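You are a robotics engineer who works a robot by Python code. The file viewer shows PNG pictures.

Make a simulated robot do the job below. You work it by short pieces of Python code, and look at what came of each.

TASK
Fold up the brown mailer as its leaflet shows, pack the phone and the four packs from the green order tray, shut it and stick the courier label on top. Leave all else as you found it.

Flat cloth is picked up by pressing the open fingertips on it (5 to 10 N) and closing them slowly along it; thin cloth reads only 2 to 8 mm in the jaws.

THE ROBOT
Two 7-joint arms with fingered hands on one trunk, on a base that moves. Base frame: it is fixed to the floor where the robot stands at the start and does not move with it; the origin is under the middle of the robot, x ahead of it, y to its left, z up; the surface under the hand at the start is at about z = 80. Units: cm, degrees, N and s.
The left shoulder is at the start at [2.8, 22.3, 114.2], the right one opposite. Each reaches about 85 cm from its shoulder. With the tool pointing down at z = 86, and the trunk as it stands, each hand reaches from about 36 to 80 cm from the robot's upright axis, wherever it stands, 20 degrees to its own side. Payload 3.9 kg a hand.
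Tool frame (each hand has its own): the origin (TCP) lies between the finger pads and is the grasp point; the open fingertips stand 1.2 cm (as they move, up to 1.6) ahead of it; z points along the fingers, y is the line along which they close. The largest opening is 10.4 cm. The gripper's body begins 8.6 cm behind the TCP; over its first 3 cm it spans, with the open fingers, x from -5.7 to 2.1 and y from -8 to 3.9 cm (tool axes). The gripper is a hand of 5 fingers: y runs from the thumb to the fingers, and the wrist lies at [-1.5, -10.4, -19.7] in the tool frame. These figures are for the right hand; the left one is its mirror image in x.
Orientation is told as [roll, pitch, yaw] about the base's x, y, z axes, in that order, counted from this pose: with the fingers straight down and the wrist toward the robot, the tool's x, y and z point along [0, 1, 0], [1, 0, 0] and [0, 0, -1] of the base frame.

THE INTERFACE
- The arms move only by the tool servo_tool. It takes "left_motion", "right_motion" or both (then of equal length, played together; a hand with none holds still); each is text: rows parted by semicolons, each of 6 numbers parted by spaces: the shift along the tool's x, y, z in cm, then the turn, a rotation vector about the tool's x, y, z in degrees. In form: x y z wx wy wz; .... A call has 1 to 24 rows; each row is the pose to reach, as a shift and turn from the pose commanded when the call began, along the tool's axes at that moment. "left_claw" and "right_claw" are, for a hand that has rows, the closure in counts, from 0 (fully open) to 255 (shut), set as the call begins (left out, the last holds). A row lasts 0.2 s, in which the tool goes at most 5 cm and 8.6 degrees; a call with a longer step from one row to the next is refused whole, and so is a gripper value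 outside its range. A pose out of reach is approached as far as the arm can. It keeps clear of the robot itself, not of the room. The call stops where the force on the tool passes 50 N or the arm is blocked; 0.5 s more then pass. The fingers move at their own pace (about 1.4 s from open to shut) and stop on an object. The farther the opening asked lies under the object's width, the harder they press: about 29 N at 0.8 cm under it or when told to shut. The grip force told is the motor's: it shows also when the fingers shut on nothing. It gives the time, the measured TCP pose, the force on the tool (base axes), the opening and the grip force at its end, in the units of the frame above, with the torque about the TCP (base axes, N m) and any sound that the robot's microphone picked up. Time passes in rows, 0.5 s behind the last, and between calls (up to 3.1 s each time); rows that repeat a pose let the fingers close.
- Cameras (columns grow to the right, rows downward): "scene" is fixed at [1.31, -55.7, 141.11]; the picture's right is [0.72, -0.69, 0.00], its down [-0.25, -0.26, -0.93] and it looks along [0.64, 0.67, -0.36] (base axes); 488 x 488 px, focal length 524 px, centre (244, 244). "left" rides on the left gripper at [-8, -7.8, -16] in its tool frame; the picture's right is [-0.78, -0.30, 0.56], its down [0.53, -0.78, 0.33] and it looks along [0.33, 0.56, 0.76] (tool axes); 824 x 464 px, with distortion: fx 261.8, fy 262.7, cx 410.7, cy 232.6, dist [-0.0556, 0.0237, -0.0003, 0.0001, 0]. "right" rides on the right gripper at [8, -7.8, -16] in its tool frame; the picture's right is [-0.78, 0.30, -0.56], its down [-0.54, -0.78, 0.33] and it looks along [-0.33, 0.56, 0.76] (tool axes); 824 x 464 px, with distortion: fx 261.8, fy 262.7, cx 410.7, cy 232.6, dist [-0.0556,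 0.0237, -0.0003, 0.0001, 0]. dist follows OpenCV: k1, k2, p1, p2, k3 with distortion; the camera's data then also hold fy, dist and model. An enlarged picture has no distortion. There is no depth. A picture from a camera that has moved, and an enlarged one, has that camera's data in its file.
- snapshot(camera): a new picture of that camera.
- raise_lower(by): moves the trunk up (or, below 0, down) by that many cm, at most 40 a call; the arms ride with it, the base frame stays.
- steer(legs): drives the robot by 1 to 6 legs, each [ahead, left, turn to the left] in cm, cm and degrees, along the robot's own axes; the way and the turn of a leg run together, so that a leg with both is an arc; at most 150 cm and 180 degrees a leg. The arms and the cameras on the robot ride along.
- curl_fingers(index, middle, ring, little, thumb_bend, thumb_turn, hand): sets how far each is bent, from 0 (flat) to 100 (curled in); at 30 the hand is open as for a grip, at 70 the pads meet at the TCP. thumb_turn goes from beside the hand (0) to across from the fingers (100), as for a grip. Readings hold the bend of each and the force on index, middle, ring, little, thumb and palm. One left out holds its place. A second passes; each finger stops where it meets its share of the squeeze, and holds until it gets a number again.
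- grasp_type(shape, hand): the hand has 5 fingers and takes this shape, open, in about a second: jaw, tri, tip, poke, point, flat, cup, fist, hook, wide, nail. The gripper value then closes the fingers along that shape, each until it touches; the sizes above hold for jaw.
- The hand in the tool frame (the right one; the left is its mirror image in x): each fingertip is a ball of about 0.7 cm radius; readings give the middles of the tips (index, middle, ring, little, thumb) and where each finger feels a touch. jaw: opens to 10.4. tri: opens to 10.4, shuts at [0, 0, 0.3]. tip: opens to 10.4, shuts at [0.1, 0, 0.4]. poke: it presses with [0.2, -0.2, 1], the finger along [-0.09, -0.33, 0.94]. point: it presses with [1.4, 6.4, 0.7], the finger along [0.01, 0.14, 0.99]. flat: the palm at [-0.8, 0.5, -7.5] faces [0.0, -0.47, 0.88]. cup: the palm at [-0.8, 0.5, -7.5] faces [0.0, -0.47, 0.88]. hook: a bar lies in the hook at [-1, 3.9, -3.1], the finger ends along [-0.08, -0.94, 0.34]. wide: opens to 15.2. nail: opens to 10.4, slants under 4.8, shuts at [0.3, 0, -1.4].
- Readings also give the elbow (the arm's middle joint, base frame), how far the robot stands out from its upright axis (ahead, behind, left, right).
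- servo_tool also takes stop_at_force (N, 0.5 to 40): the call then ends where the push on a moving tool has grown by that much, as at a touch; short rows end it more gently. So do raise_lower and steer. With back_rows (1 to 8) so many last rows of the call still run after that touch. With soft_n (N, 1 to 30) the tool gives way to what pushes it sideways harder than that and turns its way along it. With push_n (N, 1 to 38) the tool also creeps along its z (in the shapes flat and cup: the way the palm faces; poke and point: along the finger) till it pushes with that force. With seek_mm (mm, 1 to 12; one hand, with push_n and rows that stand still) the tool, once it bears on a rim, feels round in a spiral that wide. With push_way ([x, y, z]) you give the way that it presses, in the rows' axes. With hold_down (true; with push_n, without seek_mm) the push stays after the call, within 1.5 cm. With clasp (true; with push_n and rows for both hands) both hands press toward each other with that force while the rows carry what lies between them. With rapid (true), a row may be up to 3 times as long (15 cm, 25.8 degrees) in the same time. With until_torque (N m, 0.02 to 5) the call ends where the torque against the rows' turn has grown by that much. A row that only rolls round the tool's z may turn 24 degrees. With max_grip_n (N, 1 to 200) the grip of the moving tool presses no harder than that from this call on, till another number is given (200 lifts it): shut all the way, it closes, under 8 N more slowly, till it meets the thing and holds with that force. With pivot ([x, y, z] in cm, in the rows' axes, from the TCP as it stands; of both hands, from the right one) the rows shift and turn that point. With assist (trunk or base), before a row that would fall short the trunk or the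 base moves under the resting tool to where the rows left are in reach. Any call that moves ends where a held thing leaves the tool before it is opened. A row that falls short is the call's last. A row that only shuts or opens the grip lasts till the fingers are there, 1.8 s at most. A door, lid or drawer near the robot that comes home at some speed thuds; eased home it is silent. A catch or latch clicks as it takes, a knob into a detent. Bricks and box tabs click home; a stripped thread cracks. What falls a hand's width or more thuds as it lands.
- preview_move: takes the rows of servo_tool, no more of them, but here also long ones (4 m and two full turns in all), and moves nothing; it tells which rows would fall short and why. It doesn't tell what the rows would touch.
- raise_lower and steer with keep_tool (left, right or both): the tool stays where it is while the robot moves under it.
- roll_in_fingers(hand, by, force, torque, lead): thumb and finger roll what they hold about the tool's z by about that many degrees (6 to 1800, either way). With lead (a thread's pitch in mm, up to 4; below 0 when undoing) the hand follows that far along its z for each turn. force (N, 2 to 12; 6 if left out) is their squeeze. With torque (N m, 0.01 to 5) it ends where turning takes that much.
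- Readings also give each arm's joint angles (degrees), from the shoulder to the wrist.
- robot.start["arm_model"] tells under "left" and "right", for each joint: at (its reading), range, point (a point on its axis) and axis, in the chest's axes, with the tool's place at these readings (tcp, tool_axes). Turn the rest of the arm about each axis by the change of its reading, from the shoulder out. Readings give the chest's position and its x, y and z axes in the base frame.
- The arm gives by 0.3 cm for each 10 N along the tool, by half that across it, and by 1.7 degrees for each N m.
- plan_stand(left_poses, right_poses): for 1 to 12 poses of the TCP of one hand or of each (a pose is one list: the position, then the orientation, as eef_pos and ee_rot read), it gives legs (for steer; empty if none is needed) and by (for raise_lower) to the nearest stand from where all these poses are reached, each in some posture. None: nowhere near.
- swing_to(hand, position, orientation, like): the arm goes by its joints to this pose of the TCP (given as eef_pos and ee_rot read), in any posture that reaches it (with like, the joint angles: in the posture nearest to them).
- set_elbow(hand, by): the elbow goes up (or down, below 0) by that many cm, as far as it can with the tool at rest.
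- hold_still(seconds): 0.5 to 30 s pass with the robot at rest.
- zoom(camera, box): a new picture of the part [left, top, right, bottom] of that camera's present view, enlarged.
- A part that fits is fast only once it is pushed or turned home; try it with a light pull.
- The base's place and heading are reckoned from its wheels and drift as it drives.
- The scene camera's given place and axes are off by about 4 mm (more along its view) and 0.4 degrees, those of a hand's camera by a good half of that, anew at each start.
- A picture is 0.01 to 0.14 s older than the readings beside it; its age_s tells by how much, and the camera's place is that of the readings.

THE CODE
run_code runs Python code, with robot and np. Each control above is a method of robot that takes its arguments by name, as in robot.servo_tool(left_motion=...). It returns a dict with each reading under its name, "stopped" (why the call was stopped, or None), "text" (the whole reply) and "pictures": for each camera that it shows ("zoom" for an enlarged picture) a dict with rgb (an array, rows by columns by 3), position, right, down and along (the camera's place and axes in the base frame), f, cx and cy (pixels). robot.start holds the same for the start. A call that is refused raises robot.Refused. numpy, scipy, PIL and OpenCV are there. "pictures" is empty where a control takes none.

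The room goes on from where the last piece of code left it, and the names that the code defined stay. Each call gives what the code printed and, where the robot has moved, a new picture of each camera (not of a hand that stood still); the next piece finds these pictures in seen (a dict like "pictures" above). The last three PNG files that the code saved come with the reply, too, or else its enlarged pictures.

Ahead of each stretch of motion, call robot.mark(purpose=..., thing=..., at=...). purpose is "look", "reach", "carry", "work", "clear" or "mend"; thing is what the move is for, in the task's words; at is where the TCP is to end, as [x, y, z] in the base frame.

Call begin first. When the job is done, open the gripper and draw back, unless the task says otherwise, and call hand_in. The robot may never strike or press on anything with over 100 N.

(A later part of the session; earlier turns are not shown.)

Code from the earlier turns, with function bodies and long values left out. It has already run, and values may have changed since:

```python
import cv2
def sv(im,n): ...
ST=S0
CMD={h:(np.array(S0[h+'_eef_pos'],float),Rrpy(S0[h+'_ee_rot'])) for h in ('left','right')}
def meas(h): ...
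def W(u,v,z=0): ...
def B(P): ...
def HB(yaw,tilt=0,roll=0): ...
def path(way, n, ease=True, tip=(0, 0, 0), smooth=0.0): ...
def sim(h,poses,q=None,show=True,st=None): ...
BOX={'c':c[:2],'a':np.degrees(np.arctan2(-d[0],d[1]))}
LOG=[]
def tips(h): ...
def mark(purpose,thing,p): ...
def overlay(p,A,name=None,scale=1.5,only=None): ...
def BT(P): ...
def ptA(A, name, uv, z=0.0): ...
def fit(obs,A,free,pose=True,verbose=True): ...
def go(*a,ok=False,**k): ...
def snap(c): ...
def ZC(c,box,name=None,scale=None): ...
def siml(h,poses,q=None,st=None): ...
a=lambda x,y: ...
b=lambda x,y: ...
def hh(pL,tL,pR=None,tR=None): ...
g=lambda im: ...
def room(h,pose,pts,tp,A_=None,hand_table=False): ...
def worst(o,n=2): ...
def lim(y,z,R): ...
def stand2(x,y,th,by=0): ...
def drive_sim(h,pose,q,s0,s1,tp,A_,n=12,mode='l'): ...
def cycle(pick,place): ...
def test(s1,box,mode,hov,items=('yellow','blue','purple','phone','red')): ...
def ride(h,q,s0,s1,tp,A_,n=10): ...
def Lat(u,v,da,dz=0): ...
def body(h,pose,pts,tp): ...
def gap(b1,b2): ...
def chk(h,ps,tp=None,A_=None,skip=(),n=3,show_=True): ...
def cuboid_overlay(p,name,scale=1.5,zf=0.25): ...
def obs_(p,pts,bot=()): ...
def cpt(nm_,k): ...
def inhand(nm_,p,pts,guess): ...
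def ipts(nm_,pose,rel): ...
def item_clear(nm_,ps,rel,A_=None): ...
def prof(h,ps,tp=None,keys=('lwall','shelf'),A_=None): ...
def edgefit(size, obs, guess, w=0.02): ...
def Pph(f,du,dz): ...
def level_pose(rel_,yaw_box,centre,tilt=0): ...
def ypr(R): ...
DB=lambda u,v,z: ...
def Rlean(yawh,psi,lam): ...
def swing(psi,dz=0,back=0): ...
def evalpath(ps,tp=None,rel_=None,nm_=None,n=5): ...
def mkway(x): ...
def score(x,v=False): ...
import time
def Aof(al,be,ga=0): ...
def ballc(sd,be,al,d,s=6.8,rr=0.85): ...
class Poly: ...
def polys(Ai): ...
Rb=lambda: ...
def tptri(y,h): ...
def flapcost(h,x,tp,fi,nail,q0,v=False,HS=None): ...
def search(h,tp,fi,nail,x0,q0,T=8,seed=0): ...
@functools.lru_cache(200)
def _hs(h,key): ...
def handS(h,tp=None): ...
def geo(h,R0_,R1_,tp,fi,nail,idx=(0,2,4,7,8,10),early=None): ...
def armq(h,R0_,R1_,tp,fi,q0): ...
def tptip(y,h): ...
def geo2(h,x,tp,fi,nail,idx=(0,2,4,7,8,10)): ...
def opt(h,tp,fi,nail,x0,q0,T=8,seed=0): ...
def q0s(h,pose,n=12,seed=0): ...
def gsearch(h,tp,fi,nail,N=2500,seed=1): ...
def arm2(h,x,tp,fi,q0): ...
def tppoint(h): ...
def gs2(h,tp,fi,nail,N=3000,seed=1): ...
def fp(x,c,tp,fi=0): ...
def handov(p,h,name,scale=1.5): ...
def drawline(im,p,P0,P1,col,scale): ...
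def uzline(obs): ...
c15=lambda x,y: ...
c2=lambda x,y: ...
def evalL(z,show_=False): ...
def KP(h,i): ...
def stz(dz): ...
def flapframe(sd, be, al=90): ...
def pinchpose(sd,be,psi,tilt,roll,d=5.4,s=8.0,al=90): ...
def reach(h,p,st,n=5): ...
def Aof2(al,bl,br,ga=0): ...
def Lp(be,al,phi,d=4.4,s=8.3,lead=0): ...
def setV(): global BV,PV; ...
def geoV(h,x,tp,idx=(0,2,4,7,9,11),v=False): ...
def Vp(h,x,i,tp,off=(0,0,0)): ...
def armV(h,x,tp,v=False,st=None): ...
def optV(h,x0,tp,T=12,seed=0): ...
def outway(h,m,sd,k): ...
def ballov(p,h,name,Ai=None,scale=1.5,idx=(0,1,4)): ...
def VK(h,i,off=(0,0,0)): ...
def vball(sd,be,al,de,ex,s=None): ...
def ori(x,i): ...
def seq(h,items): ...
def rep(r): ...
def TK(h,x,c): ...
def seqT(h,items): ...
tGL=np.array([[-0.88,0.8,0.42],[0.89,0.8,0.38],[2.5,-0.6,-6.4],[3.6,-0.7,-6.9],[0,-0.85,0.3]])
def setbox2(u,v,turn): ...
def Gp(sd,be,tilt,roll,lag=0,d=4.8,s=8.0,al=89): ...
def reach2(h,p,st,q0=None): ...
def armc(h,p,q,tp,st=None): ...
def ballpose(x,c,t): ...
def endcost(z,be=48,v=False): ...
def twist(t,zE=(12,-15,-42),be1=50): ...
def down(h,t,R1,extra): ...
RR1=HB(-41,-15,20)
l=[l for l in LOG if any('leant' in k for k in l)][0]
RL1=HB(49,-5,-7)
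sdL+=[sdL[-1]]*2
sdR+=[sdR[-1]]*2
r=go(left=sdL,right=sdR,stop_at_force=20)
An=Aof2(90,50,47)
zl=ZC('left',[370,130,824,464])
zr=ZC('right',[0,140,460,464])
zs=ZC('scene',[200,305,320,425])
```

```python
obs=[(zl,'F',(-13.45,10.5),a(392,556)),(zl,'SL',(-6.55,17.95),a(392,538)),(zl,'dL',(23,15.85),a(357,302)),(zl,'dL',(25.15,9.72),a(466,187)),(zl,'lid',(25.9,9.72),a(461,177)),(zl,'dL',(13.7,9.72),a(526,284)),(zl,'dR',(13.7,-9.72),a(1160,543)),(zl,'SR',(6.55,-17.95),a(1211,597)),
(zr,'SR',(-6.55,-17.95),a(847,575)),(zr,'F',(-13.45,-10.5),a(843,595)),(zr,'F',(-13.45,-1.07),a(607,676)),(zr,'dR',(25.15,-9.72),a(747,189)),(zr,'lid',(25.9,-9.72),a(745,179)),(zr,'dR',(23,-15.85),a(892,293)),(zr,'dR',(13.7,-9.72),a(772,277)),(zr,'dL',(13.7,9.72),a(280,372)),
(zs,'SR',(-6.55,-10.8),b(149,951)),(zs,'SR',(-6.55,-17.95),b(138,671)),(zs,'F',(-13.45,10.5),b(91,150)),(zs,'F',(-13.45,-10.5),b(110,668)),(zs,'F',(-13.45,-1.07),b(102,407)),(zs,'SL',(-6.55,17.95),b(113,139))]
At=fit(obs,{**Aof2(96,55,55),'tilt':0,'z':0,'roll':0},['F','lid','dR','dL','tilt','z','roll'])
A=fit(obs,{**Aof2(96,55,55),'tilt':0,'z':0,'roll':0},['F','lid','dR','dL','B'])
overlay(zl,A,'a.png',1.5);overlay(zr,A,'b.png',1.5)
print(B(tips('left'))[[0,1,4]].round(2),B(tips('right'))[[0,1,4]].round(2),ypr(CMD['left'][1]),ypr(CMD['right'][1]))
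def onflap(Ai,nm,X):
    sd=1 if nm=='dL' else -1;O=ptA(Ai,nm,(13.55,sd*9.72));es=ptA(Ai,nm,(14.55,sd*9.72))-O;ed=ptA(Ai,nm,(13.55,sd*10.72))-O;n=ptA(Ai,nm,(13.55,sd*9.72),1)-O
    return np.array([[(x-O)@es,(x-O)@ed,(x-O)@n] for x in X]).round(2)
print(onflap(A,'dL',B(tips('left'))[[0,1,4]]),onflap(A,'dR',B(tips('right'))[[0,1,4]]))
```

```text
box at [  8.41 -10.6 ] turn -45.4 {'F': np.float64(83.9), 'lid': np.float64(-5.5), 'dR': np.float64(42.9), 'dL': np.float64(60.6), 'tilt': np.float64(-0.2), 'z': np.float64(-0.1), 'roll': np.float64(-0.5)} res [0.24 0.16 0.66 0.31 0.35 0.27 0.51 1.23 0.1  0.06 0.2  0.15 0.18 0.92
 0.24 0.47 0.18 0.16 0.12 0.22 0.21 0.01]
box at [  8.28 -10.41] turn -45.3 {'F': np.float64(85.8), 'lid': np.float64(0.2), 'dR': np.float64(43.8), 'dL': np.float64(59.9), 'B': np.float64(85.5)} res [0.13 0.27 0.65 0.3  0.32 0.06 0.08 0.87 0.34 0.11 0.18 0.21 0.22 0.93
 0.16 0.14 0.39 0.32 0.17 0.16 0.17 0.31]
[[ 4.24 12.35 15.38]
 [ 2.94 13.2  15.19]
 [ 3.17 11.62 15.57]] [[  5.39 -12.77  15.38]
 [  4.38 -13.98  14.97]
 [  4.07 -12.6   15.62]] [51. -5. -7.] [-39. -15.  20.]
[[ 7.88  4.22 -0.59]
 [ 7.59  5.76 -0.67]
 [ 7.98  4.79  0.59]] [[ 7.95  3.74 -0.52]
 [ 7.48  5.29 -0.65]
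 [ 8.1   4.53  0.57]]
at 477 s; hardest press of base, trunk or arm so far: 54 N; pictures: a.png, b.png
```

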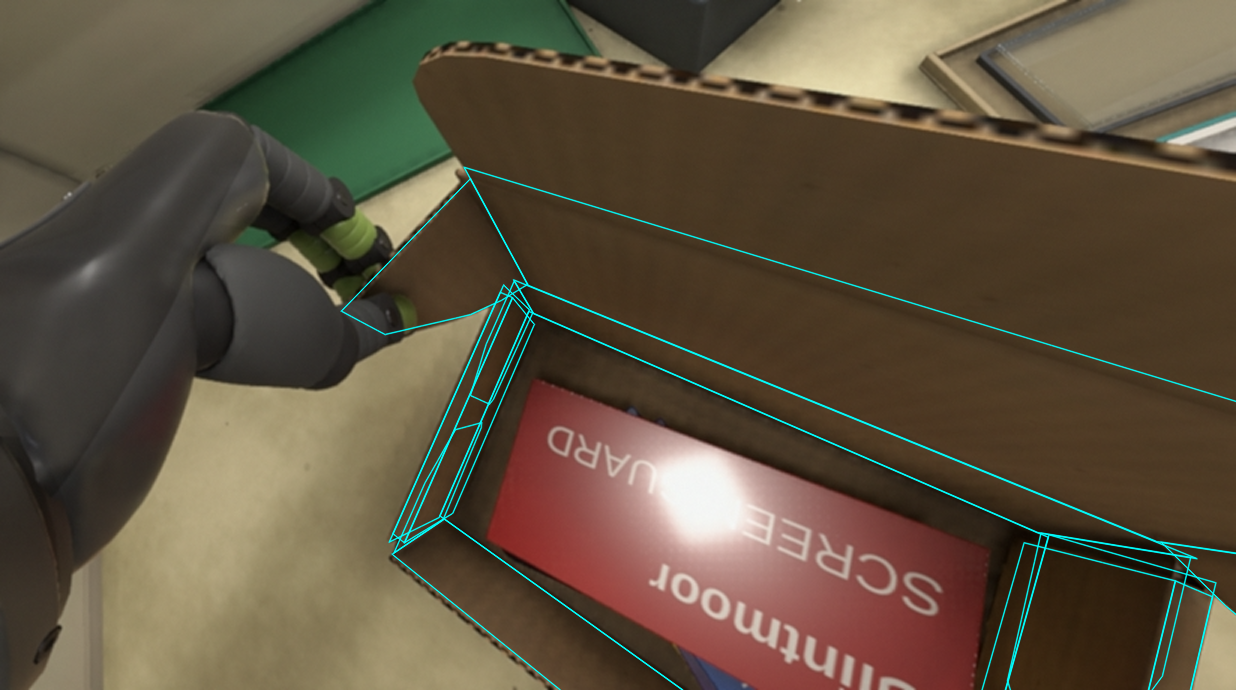

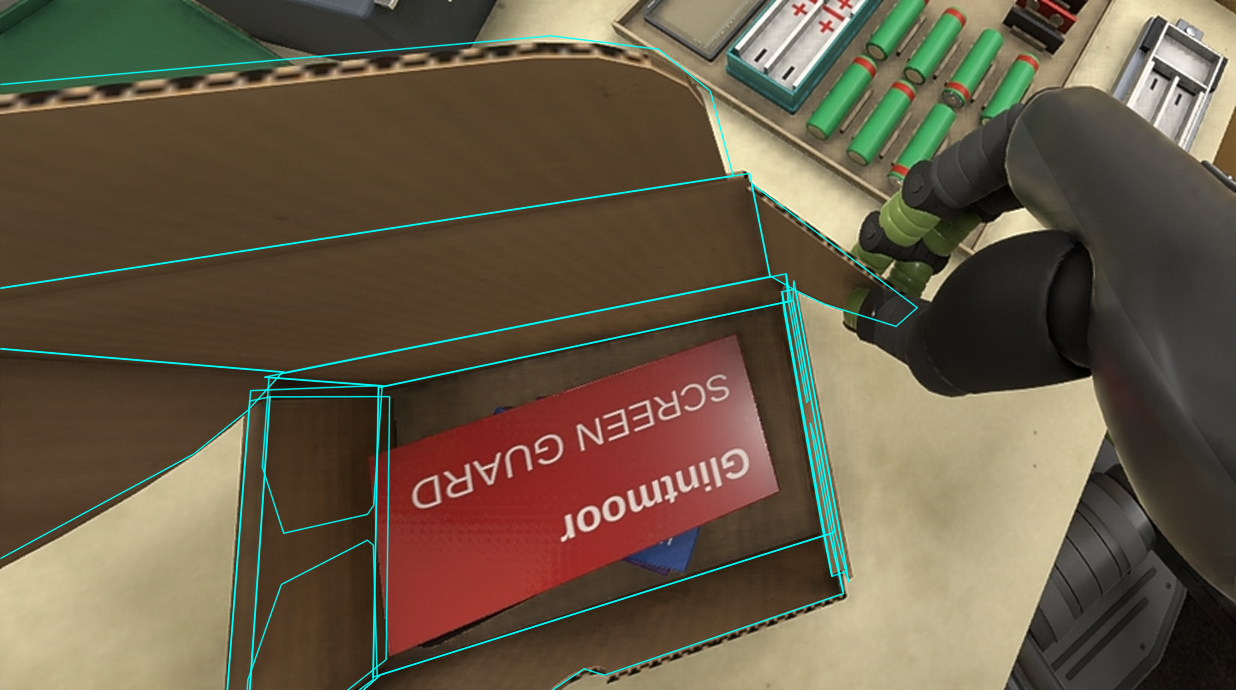

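```python
def Aq(al,bl,br,ga=0):
    Bw=np.interp(al,[80,94],[90,86]);return {**A,'B':Bw,'lid':180-Bw-al,'dL':bl,'dR':br,'tuck':ga}
def cball(sd,Ai,d,s=7.9,rr=0.82):
    nm='dL' if sd>0 else 'dR';uv=(13.55+s,sd*(9.72+d));P=ptA(Ai,nm,uv,0);n=ptA(Ai,nm,uv,1)-P;return P-n*rr,n
def mkst(h,L):
    sd=1 if h=='left' else -1;return [dict(A=Ai,P=polys(Ai),c=cball(sd,Ai,d,s)[0],n=cball(sd,Ai,d,s)[1],k=k) for Ai,d,s,k in L]
def orik(x,k): return [np.interp(k,range(len(x)//3),x[j::3]) for j in range(3)]
NO=np.array([[0.5,0.1,0.82],[-0.5,0.1,0.82],[0.5,0.7,0.3],[-0.5,0.7,0.3]])
def geoS(h,x,tp,S,v=False):
    nm,P,r=handS(h,tp);nm=np.array(nm);fl='dL' if h=='left' else 'dR';mn={};nl=0;Q0=Rb().T
    for i,s in enumerate(S):
        R=Q0@HB(*orik(x,s['k']));X=s['c']+(P-tp[0])@R.T;nl=max(nl,(NO@(R.T@s['n'])).max())
        for k,Q in s['P'].items():
            ex=((nm=='index')*1.1+(nm=='indexM')*0.6+(nm=='middle')*0.9+(nm=='middleM')*0.4+(nm=='thumb')*0.3) if k==fl else 0.3*((nm=='index')|(nm=='middle')|(nm=='thumb'))
            d=Q.d(X)-r+ex;j=d.argmin();kk=k+'/'+nm[j];mn[kk]=min(mn.get(kk,9),d[j])
    if v: print('   nail %.2f'%nl,worst(mn,6))
    return 3*sum(max(0,1.0-d)**2 for d in mn.values())+20*max(0,nl-0.62)**2+1.5e-4*(np.diff(x.reshape(-1,3),axis=0)**2).sum()
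def Sp(x,s,tp,off=(0,0,0)): R=HB(*orik(x,s['k']));return (W(*(s['c']+off))-R@tp[0],R)
def armS2(h,x,tp,S,idx,v=False):
    q=np.array(ST[h+'_joint angles'],float);c=0
    for i in idx:
        ci,q,s=armc(h,Sp(x,S[i],tp),q,tp);c+=ci
        if v: print('   ',i,q.round().astype(int),s)
    return c
def optS(h,x0,tp,S,idx,T=15,seed=0):
    rng=np.random.default_rng(seed);x=np.array(x0,float);n=len(x);best=geoS(h,x,tp,S)+armS2(h,x,tp,S,idx);t_=time.time()
    while time.time()-t_<T:
        dx=rng.normal(size=n)*(rng.random(n)<.3) if rng.random()<.6 else np.tile(rng.normal(size=3)*(rng.random(3)<.6),n//3);dx[:3]=0
        y=x+dx*rng.choice([2,5,10]);c=geoS(h,y,tp,S)
        if c<best:
            c+=armS2(h,y,tp,S,idx)
            if c<best: best,x=c,y
    print(h,x.round(0).reshape(-1,3).tolist(),'cost %.2f'%best);geoS(h,x,tp,S,v=True);armS2(h,x,tp,S,idx,v=True);return x
tOL=tptri(2.65,'left');tOR=tptri(2.65,'right');tOR[0,0]=0.82
SR_=mkst('right',[(Aq(94,60,46),3.72,7.9,0),(Aq(93,60,60),3.5,7.9,.33),(Aq(93,60,78),3.25,7.9,.66),(Aq(93,60,96),3.0,7.9,1),(Aq(84,96,96),2.95,7.9,1.3),(Aq(70,96,96),2.9,7.9,1.65),(Aq(56,95,95),2.9,7.9,2),(Aq(42,94,94),2.9,7.9,3)])
SL_=mkst('left',[(Aq(93,61,96),4.2,7.9,0),(Aq(93,73,96),3.95,7.9,.33),(Aq(92,85,96),3.7,7.9,.66),(Aq(92,96,96),3.45,7.9,1),(Aq(84,96,96),3.4,7.9,1.3),(Aq(70,96,96),3.3,7.9,1.65),(Aq(56,95,95),3.25,7.9,2),(Aq(42,94,94),3.25,7.9,3)])
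zR=optS('right',[-39,-15,20,-28,-28,10,-19,-36,6,-15,-38,6],tOR,SR_,(3,6,7),20)
zL=optS('left',[51,-5,-7,30,-15,-8,12,-20,-12,8,-22,-14],tOL,SL_,(3,6,7),20)
```

```text
right [[-39.0, -15.0, 20.0], [-35.0, -29.0, 8.0], [-28.0, -34.0, 11.0], [-22.0, -35.0, 12.0]] cost 0.22
   nail 0.70 lid/indexM 0.9 tuck/thumbM 1.0 tuck/thumbB 1.1 dR/index 1.1 SR/middle 2.3 tuck/indexP 2.4
    3 [133 -15 -85  73 -73  96 -36] e0.0 m7 chest 5.8
    6 [129 -12 -84  86 -76  88 -33] e0.0 m10 chest 3.1
    7 [127 -11 -85  90 -78  84 -35] e0.0 m11 chest 3.0
left [[51.0, -5.0, -7.0], [40.0, -18.0, -8.0], [31.0, -32.0, -10.0], [20.0, -34.0, -11.0]] cost 0.26
   nail 0.68 lid/indexM 0.9 tuck/thumbM 1.0 tuck/thumbB 1.0 dL/index 1.1 SL/middle 2.1 tuck/palm 2.3
    3 [ 109   77  -62  104   90 -103   49] e0.0 m11 lwall/elbow 3.5
    6 [ 105   79  -64   96  100 -108   33] e0.0 m6 lwall/elbow 2.9
    7 [ 103   79  -65   95  102 -108   22] e0.0 m7 lwall/elbow 2.9
at 477 s; hardest press of base, trunk or arm so far: 54 N; pictures: none, as the robot has not moved
```

```python
def seqS(h,items,tp):
    cur=CMD[h];out=[]
    for K,n in items: out+=path([cur,K],n,ease=False,tip=tp[0]);cur=K
    return out
fR=seqS('right',[(Sp(zR,SR_[0],tOR),2),(Sp(zR,SR_[1],tOR),2),(Sp(zR,SR_[2],tOR),3),(Sp(zR,SR_[3],tOR),3)],tOR);fR+=[fR[-1]]*2
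ok,c=chk('right',fR,tOR,None,n=3);print(hh(meas('left'),tGL,fR[-1],tOR));assert ok and c>2
mark('work','near dust flap of the mailer lid',fR[-1][0])
r=go(right=fR,right_claw=160,max_grip_n=200,ok=True)
rep(r);An=Aq(93,60,96)
zl=snap('left');zr=ZC('right',[0,140,480,464])
ballov(zl,'left','a.png',An);ballov(zr,'right','b.png',An)
```

```text
chk right l [135 -15 -87  73 -71  95 -36] e0.0 sw -113 el [ 38 -35 116] btray/middle 12.6 btray2/index 13.3 bin/upper 13.3
  chk right m [133 -15 -85  74 -73  97 -36] e0.0 sw -109 el [ 39 -35 115] btray/middle 12.6 bin/upper 13.3 btray2/index 13.3
('cam', 'cam', 4.9)
  [right off [-0.1  -0.08 -0.02] 0.2 deg]
t 480.0 stopped=None
 R box[ 1.89 -9.98 16.8 ] rot[9.0, 28.6, -70.7] F[-1.7, -2.5, -1.0] T[-0.05, 0.04, -0.09] open 3.94 grip 0.1 ff[2.8, 0.0, 0.0, 0.0, 0.0, 0.0]
    q[136 -15 -88  74 -69  94 -36] elbow[38.24, -34.77, 116.44]
 extra {'left_mean force': [0.91, 2.36, 4.3], 'left_touch': [[-0.6, 0.37, 0.38], [0.88, 0.13, 0.4], None, None, [0.01, -0.13, 0.33]], 'right_mean force': [-1.64, -2.41, -1.29], 'right_touch': [[1.29, 2.48, 1.01], None, None, None, None], "right joints allow a turn about the tool's z of": [0.0, -130.0], 'hardest press of base, trunk or arm so far': '54 N', 'stops so far': 1}
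[[-0.61, 0.72, 0.42], [1.01, 0.47, 0.31], [2.46, -0.39, -6.62], [3.72, -0.58, -7.14], [0.02, -0.59, 0.28]] [[0.79, 2.59, 0.38], [-0.95, 2.66, 0.46], [-2.43, -0.7, -5.55], [-3.63, -0.83, -6.13], [-0.03, -2.87, 0.25]]
[[ 4.18 12.61 15.21]
 [ 2.85 12.01 15.38]] [[  4.17 -10.36  15.34]
 [ -0.38  -8.63  17.95]] [[-0.6, 0.37, 0.38], [0.88, 0.13, 0.4], None, None, [0.01, -0.13, 0.33]] [[1.29, 2.48, 1.01], None, None, None, None]
mean F box [-0.82  2.39  4.3 ] [ 0.29 -2.9  -1.29]
at 480 s; hardest press of base, trunk or arm so far: 54 N; pictures: scene, right, a.png, b.png
```

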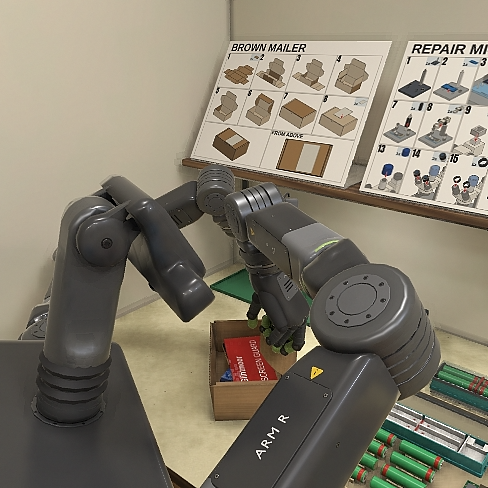

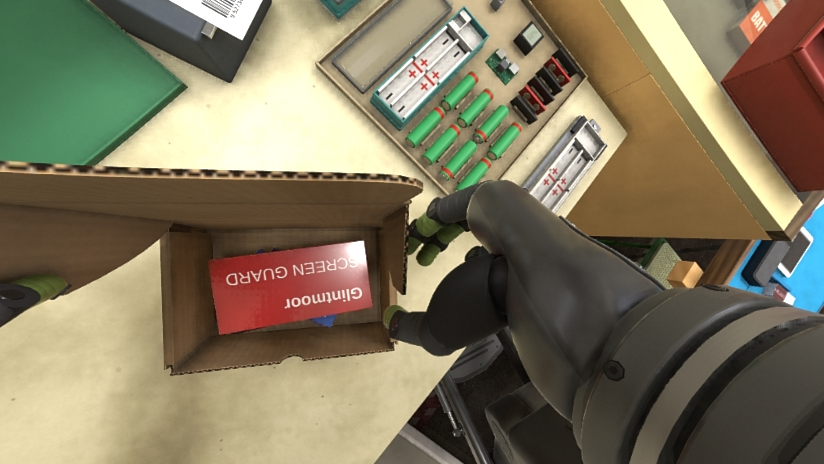

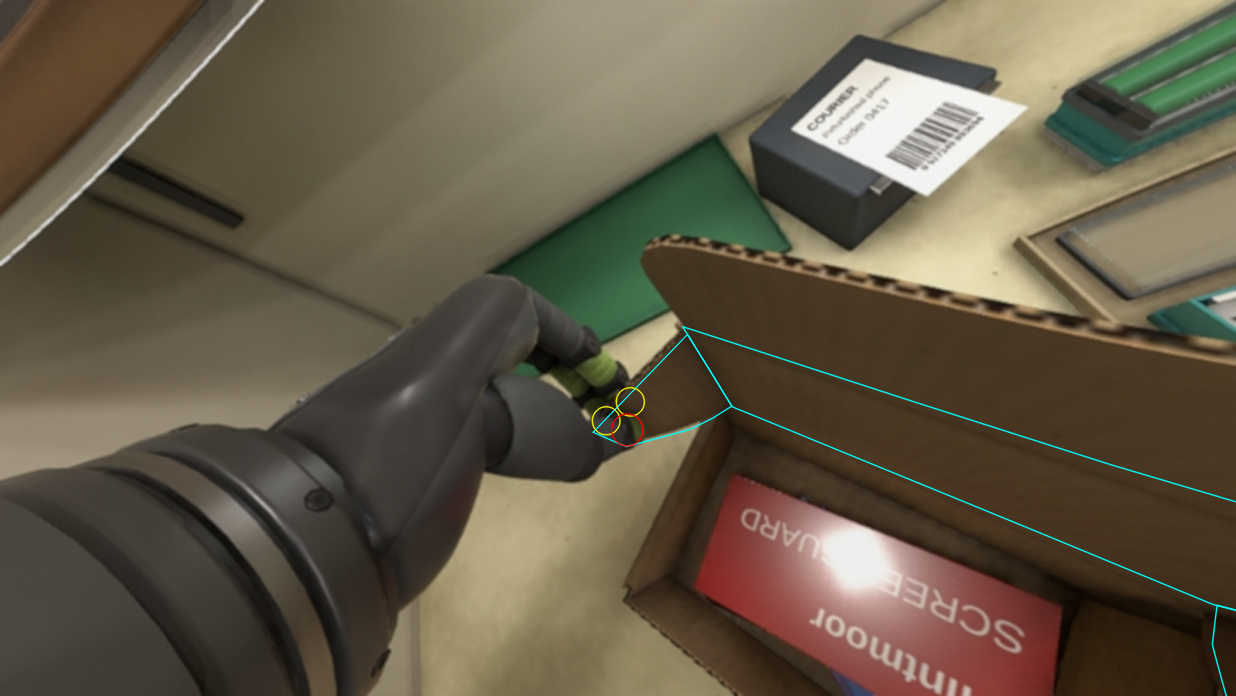

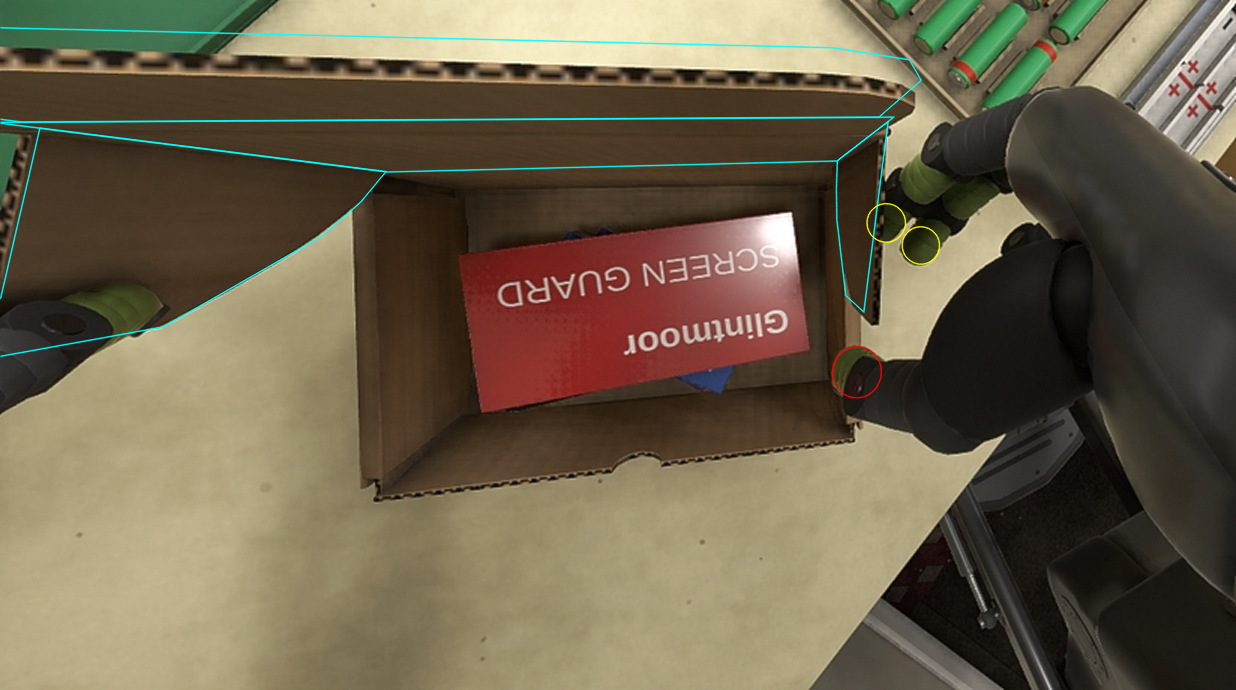

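```python
obs=[(zr,'F',(-13.45,10.5),a(377,496)),(zr,'F',(-13.45,-10.5),a(852,437)),(zr,'F',(-13.45,1.07),a(612,468)),(zr,'F',(-13.45,-1.07),a(661,461)),(zr,'SL',(-6.55,17.95),a(364,487)),(zr,'dL',(13.7,9.72),a(386,172)),(zr,'dR',(23,-15.85),a(873,324)),(zr,'dR',(25.15,-9.72),a(880,139)),(zr,'dL',(25.15,9.72),a(29,137)),
(zl,'F',(-13.45,10.5),a(626,598)),(zl,'SL',(-6.55,17.95),a(626,585)),(zl,'dL',(13.7,9.72),a(732,406)),(zl,'lid',(25.9,9.72),a(678,326))]
A=fit(obs,{**Aq(92,60,92),'F':84.5},['lid','dR','dL','B'])
ballov(zr,'right','b.png',A)
print(onflap(A,'dL',B(tips('left'))[[0,1,4]]),onflap(A,'dR',B(tips('right'))[[0,1,4]]),B(tips('right'))[0],B(tips('left'))[0],ypr(CMD['left'][1]),ypr(CMD['right'][1]))
```

```text
box at [  8.33 -10.1 ] turn -46.4 {'lid': np.float64(1.2), 'dR': np.float64(90.7), 'dL': np.float64(-79.9), 'B': np.float64(86.5)} res [0.14 0.1  0.11 0.05 0.1  0.22 0.09 0.15 0.19 0.09 0.26 0.18 0.12]
[[ 7.81 -2.57  3.22]
 [ 7.68 -3.83  4.26]
 [ 7.92 -3.97  2.84]] [[ 7.95  2.63 -0.84]
 [ 7.57  3.53 -2.28]
 [10.38  7.33  0.75]] [  4.56712247 -10.52540776  15.33916611] [ 4.10607896 12.43684708 15.21311781] [52.1 -5.  -7. ] [-33.7 -29.1   8. ]
at 480 s; hardest press of base, trunk or arm so far: 54 N; pictures: b.png
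```

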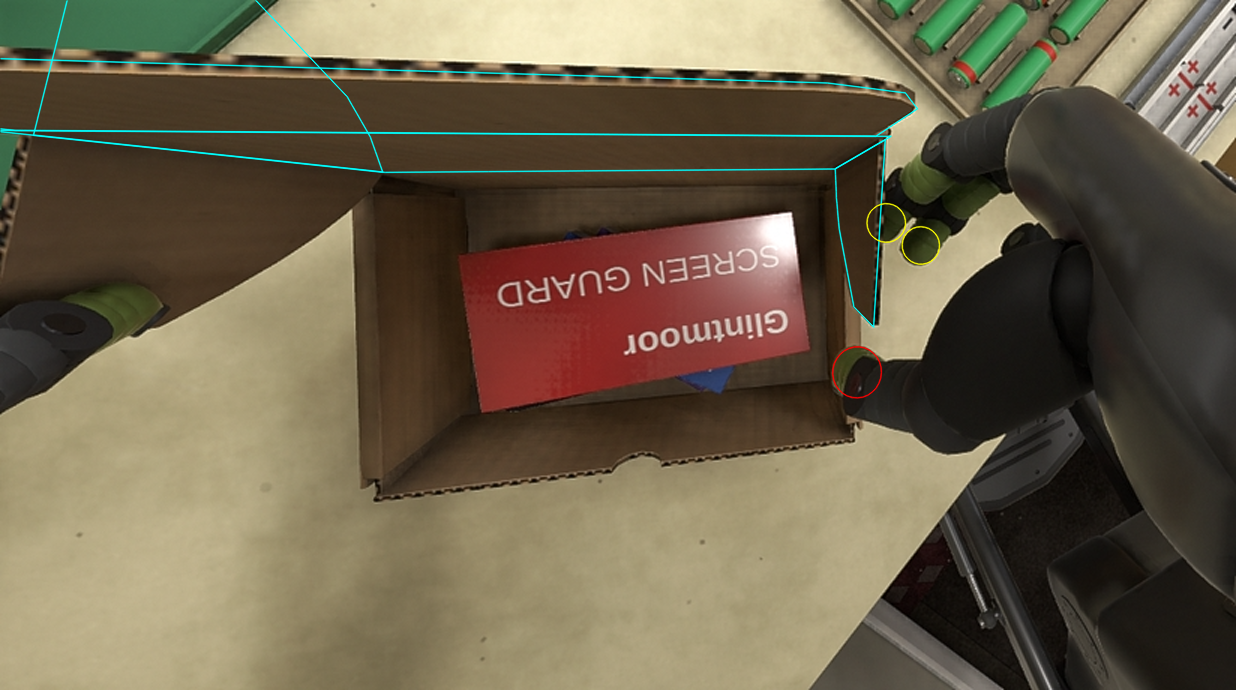

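```python
A['dL']=59;print(onflap(A,'dL',B(tips('left'))[[0,1,4]]))
SL_=mkst('left',[(Aq(92.3,60,92),4.15,7.85,0),(Aq(92.3,73,96),3.95,7.85,.33),(Aq(92,85,96),3.7,7.85,.66),(Aq(92,96,96),3.5,7.85,1)])
SRa=mkst('right',[(Aq(92,96,96),2.6,7.95,1)])
zL[:3]=ypr(CMD['left'][1]);zR[3:6]=ypr(CMD['right'][1])
fL=seqS('left',[(Sp(zL,SL_[0],tOL),2),(Sp(zL,SL_[1],tOL),2),(Sp(zL,SL_[2],tOL),2),(Sp(zL,SL_[3],tOL),3)],tOL);fL+=[fL[-1]]*2
fR=[CMD['right']]*5+seqS('right',[(Sp(zR,SRa[0],tOR),4)],tOR);fR+=[fR[-1]]*2
print(B(fL[-1][0]+fL[-1][1]@tOL[0]),B(fR[-1][0]+fR[-1][1]@tOR[0]),B(CMD['right'][0]+CMD['right'][1]@tOR[0]))
ok,c=chk('left',fL,tOL,None,n=3);print([hh(x,tOL,y,tOR) for x,y in zip(fL,fR)][::3]);assert ok and c>1.8
mark('work','far dust flap of the mailer lid',fL[-1][0])
r=go(left=fL,right=fR,left_claw=160,max_grip_n=200,ok=True)
rep(r);An=Aq(92,96,96)
zl=ZC('left',[370,130,824,464]);zr=ZC('right',[0,140,480,464])
ballov(zl,'left','a.png',An);ballov(zr,'right','b.png',An)
```

```text
[[ 7.81  4.05 -0.74]
 [ 7.68  5.69 -0.69]
 [ 7.92  4.86  0.48]]
[ 3.58420321 10.16965833 15.25698036] [  4.48221761 -10.26373395  15.32568196] [  4.6522335  -10.38813699  15.33489341]
  chk left l [ 113   78  -66  104   91 -102   48] e0.0 sw 69 el [ 46  33 102] lwall/elbow 1.9 shelf/palm 9.4 table/elbow 13.8
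  chk left m [ 109   77  -61  104   91 -104   48] e0.0 sw 67 el [ 46  33 101] lwall/elbow 1.9 shelf/palm 9.4 table/elbow 13.8
[('cam', 'cam', 4.6), ('cam', 'cam', 4.8), ('cam', 'cam', 5.1), ('cam', 'cam', 5.3)]
  [left off [ 0.    0.09 -0.06] 0.3 deg]
  [right off [-0.02  0.07  0.11] 0.2 deg]
t 482.6 stopped=None
 L box[ 1.02  9.48 16.24] rot[-9.1, 17.7, -3.7] F[1.1, 2.2, 0.6] T[0.03, -0.03, 0.09] open 4.02 grip 0.2 ff[3.3, 0.0, 0.1, 0.1, 0.1, 0.0]
    q[ 108   77  -60  104   91 -104   48] elbow[45.71, 33.03, 101.52]
 R box[ 2.08 -9.91 16.93] rot[9.1, 28.6, -70.5] F[-1.8, -2.3, 0.0] T[-0.04, 0.03, -0.1] open 3.99 grip 0.1 ff[2.4, 0.0, 0.0, 0.1, 0.0, 0.1]
    q[136 -15 -88  74 -70  94 -36] elbow[38.25, -34.74, 116.67]
 extra {'left_mean force': [2.93, 2.17, -0.39], 'left_touch': [[-1.26, 2.54, 0.71], None, None, None, None], 'right_mean force': [-1.58, -1.95, -0.02], 'right_touch': [[1.29, 2.59, 0.97], None, None, None, None], "left joints allow a turn about the tool's z of": [110.0, -90.0], "right joints allow a turn about the tool's z of": [0.0, -130.0], 'hardest press of base, trunk or arm so far': '54 N', 'stops so far': 1}
[[-0.85, 2.69, 0.46], [0.93, 2.63, 0.42], [2.53, -0.72, -5.53], [3.57, -0.83, -6.13], [0.02, -2.87, 0.29]] [[0.79, 2.59, 0.38], [-0.95, 2.66, 0.46], [-2.43, -0.7, -5.55], [-3.63, -0.83, -6.13], [-0.01, -2.76, 0.26]]
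[[ 3.53 10.26 15.12]
 [-1.21  7.75 16.84]] [[  4.37 -10.23  15.47]
 [ -0.13  -8.63  18.02]] [[-1.26, 2.54, 0.71], None, None, None, None] [[1.29, 2.59, 0.97], None, None, None, None]
mean F box [ 0.78  3.56 -0.39] [ 0.1  -2.51 -0.02]
at 483 s; hardest press of base, trunk or arm so far: 54 N; pictures: scene, left, a.png, b.png
```

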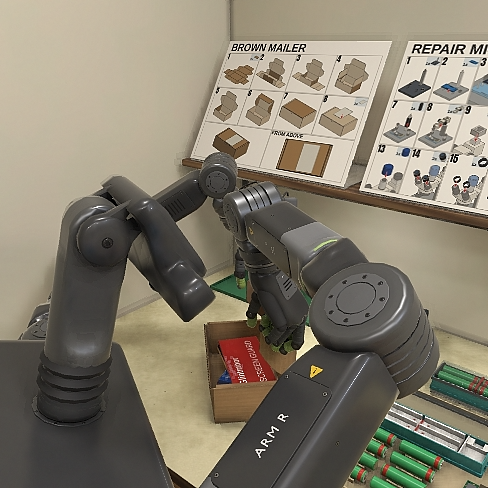

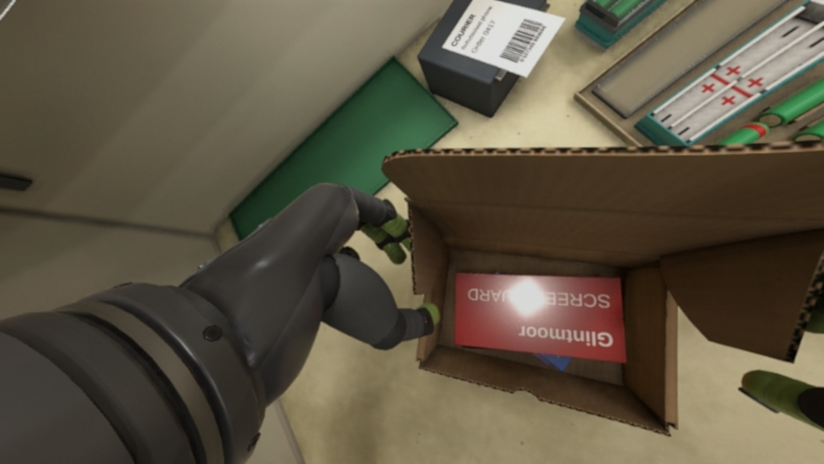

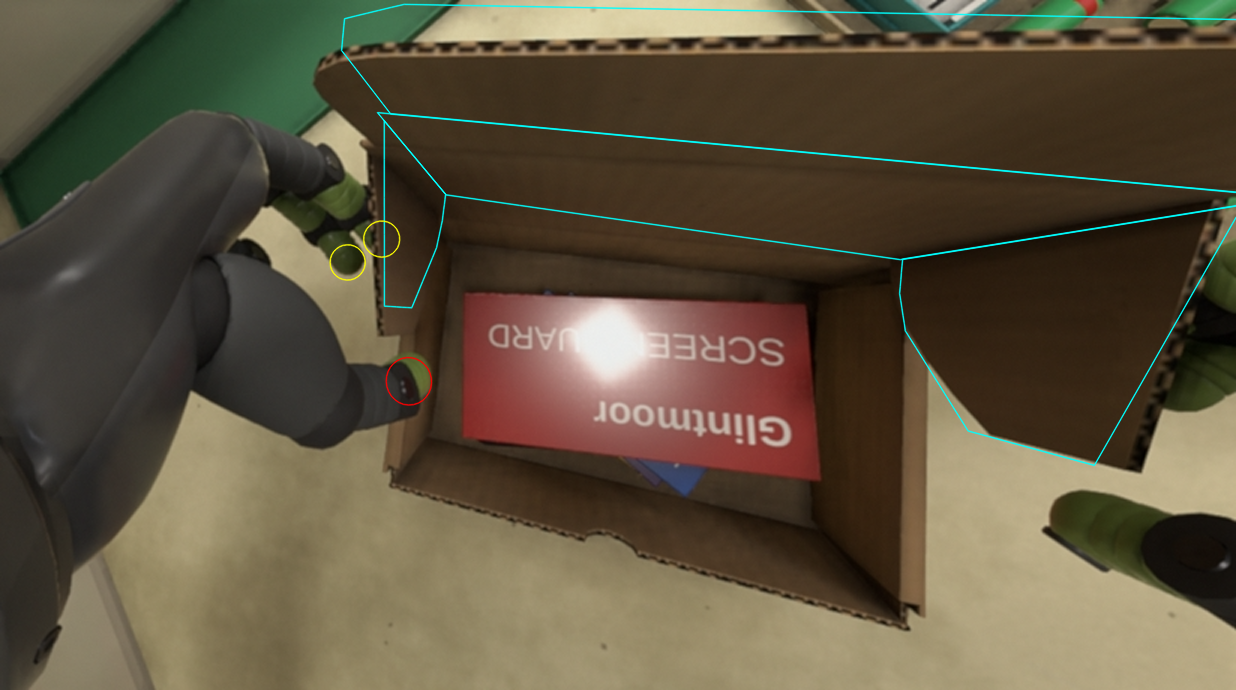

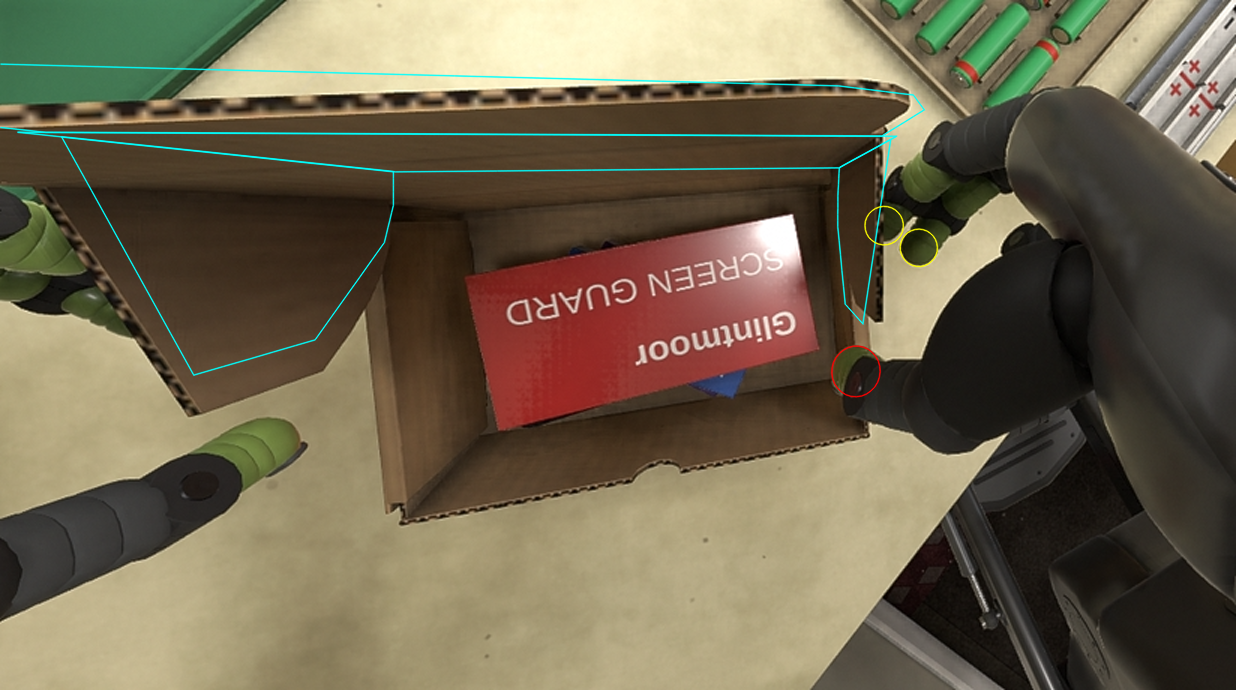

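```python
obs=[(zr,'F',(-13.45,10.5),a(402,521)),(zr,'F',(-13.45,-10.5),a(867,432)),(zr,'F',(-13.45,1.07),a(633,479)),(zr,'F',(-13.45,-1.07),a(680,469)),(zr,'SL',(-6.55,17.95),a(389,512)),(zr,'dR',(23,-15.85),a(879,321)),(zr,'dR',(25.15,-9.72),a(877,138)),(zr,'dL',(25.15,9.72),a(42,190)),(zr,'dL',(23,15.85),a(195,414)),(zr,'dL',(18.95,15.85),a(324,371)),
(zl,'F',(-13.45,10.5),a(392,484)),(zl,'F',(-13.45,-10.5),a(909,626)),(zl,'F',(-13.45,1.07),a(584,535)),(zl,'F',(-13.45,-1.07),a(638,551)),(zl,'SR',(-6.55,-17.95),a(921,614)),(zl,'dL',(23,15.85),a(381,335)),(zl,'dL',(25.15,9.72),a(371,156)),(zl,'dR',(23,-15.85),a(1134,470)),(zl,'dR',(18.95,-15.85),a(992,437)),(zl,'dR',(25.15,-9.72),a(1219,203)),(zl,'dR',(13.7,-9.72),a(894,259))]
A=fit(obs,{**Aq(91,92,88),'F':84.5},['lid','dR','dL','B'])
ballov(zr,'right','b.png',A);ballov(zl,'left','a.png',A)
print(onflap(A,'dL',B(tips('left'))[[0,1,4]]),onflap(A,'dR',B(tips('right'))[[0,1,4]]),B(tips('right'))[0],B(tips('left'))[0],ypr(CMD['left'][1]),ypr(CMD['right'][1]))
```

```text
box at [ 7.71 -9.65] turn -42.8 {'lid': np.float64(2.3), 'dR': np.float64(90.7), 'dL': np.float64(96.4), 'B': np.float64(85.4)} res [0.09 0.1  0.12 0.05 0.14 0.04 0.07 0.19 0.23 0.22 0.13 0.18 0.15 0.08
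 0.09 0.1  0.13 0.18 0.13 0.13 0.13]
[[ 7.75  2.35 -0.66]
 [ 7.49  3.27 -2.16]
 [ 9.27  7.52  0.99]] [[ 8.08  2.86 -0.7 ]
 [ 7.7   3.84 -2.09]
 [10.46  7.37  1.12]] [  4.48607832 -10.39001361  15.4704532 ] [ 4.92783405 10.11034184 15.11751279] [ 36.7 -18.1  -8.5] [-37.3 -29.1   8. ]
at 483 s; hardest press of base, trunk or arm so far: 54 N; pictures: b.png, a.png
```

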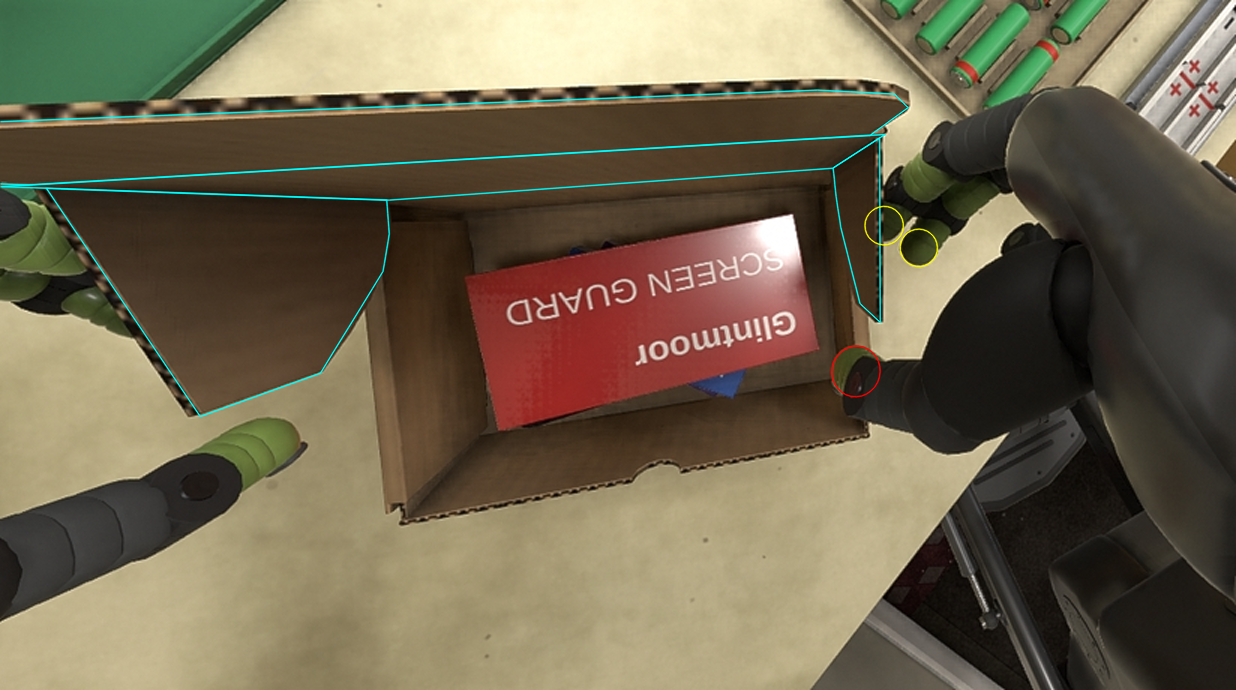

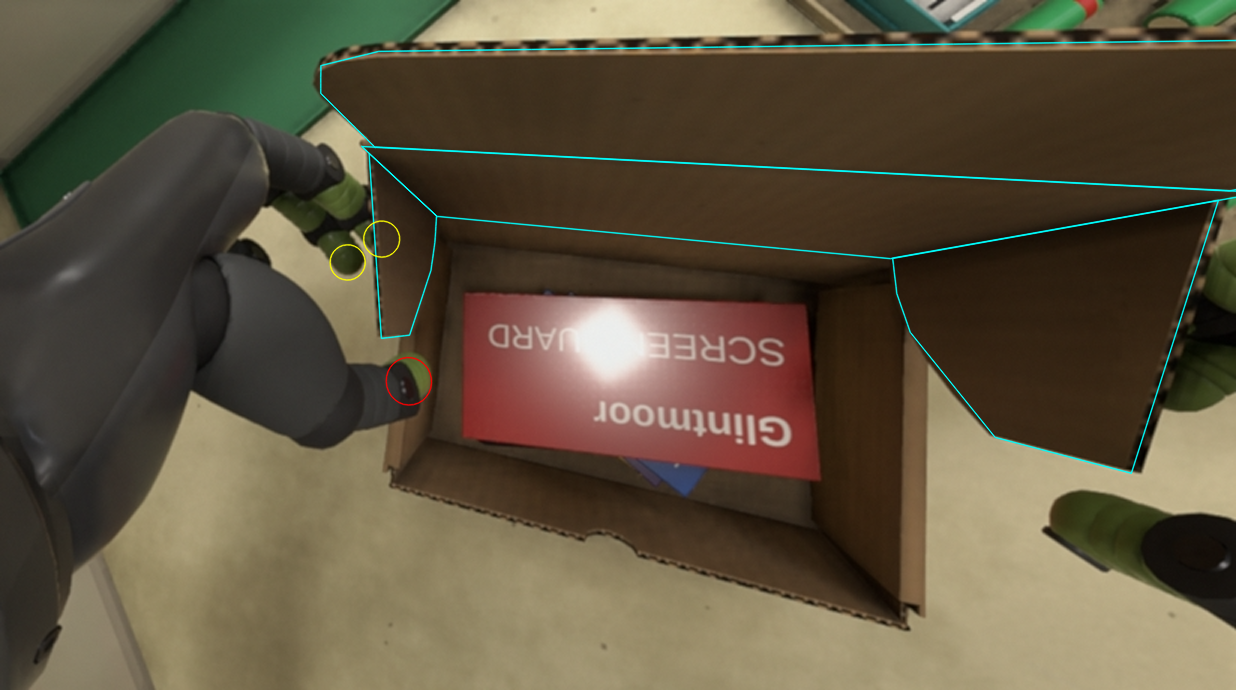

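```python
def Aq(al,bl,br,ga=0):
    Bw=np.interp(al,[82,92.3],[90,85.4]);return {**A,'B':Bw,'lid':180-Bw-al,'dL':bl,'dR':br,'tuck':ga}
def cball(sd,Ai,d,s=7.9,rr=0.68):
    nm='dL' if sd>0 else 'dR';uv=(13.55+s,sd*(9.72+d));P=ptA(Ai,nm,uv,0);n=ptA(Ai,nm,uv,1)-P;return P-n*rr,n
AL=[92.3,86,79,70,60,50,40];KS=[0,.5,1,1.3,1.65,2,3]
SRb=mkst('right',[(Aq(al,97,97 if i else 91),2.86-0.25*min(1,i/2),8.08,k) for i,(al,k) in enumerate(zip(AL,KS))])
SLb=mkst('left',[(Aq(al,97,97),2.35-0.1*min(1,i/3),7.75,k) for i,(al,k) in enumerate(zip(AL,KS))])
_geoS=geoS
def geoS(h,x,tp,S,v=False):
    Q0=Rb().T;nl=max((NO@((Q0@HB(*orik(x,s['k']))).T@s['n'])).max() for s in S[2:])
    nm,P,r=handS(h,tp);nm=np.array(nm);fl='dL' if h=='left' else 'dR';mn={}
    for s in S[1:]:
        R=Q0@HB(*orik(x,s['k']));X=s['c']-s['n']*0.2+(P-tp[0])@R.T
        for k,Q in s['P'].items():
            ex=((nm=='index')*1.1+(nm=='indexM')*0.6+(nm=='middle')*0.9+(nm=='middleM')*0.4+(nm=='thumb')*0.3) if k==fl else 0.3*((nm=='index')|(nm=='middle')|(nm=='thumb')|(nm=='indexM')|(nm=='indexP'))
            d=Q.d(X)-r+ex;j=d.argmin();kk=k+'/'+nm[j];mn[kk]=min(mn.get(kk,9),d[j])
    if v: print('   nail %.2f'%nl,worst(mn,6))
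    return 3*sum(max(0,0.9-d)**2 for d in mn.values())+60*max(0,nl-0.56)**2+1e-4*(np.diff(x.reshape(-1,3),axis=0)**2).sum()
zR=optS('right',np.r_[ypr(CMD['right'][1]),-25,-30,4,-22,-34,4,-20,-36,5],tOR,SRb,(2,5,6),20)
zL=optS('left',np.r_[ypr(CMD['left'][1]),32,-22,-6,25,-30,-8,20,-34,-8],tOL,SLb,(2,5,6),20)
```

```text
right [[-37.0, -29.0, 8.0], [-24.0, -35.0, 2.0], [-14.0, -31.0, 10.0], [-15.0, -40.0, 8.0]] cost 0.24
   nail 0.61 lid/indexM 0.8 tuck/thumbM 0.9 dR/indexM 0.9 tuck/thumbB 1.0 dR/index 1.1 tuck/palm 2.1
    2 [132 -15 -85  70 -67  96 -51] e0.0 m7 chest 7.4
    5 [131 -13 -86  86 -74  86 -49] e0.0 m10 chest 3.0
    6 [126 -11 -85  86 -72  84 -51] e0.0 m12 chest 5.8
left [[37.0, -18.0, -8.0], [11.0, -25.0, -8.0], [14.0, -30.0, -7.0], [9.0, -33.0, -12.0]] cost 0.76
   nail 0.61 lid/indexM 0.6 dL/thumb 0.7 dL/indexM 0.8 tuck/thumbB 0.9 tuck/thumbM 1.5 tuck/palm 1.7
    2 [ 107   75  -60   94   98 -109   18] e0.0 m6 lwall/elbow 4.3
    5 [ 105   79  -62   98   99 -109   21] e0.0 m5 lwall/elbow 2.8
    6 [ 103   79  -63   94  103 -110   13] e0.0 m5 lwall/elbow 2.9
at 483 s; hardest press of base, trunk or arm so far: 54 N; pictures: none, as the robot has not moved
```

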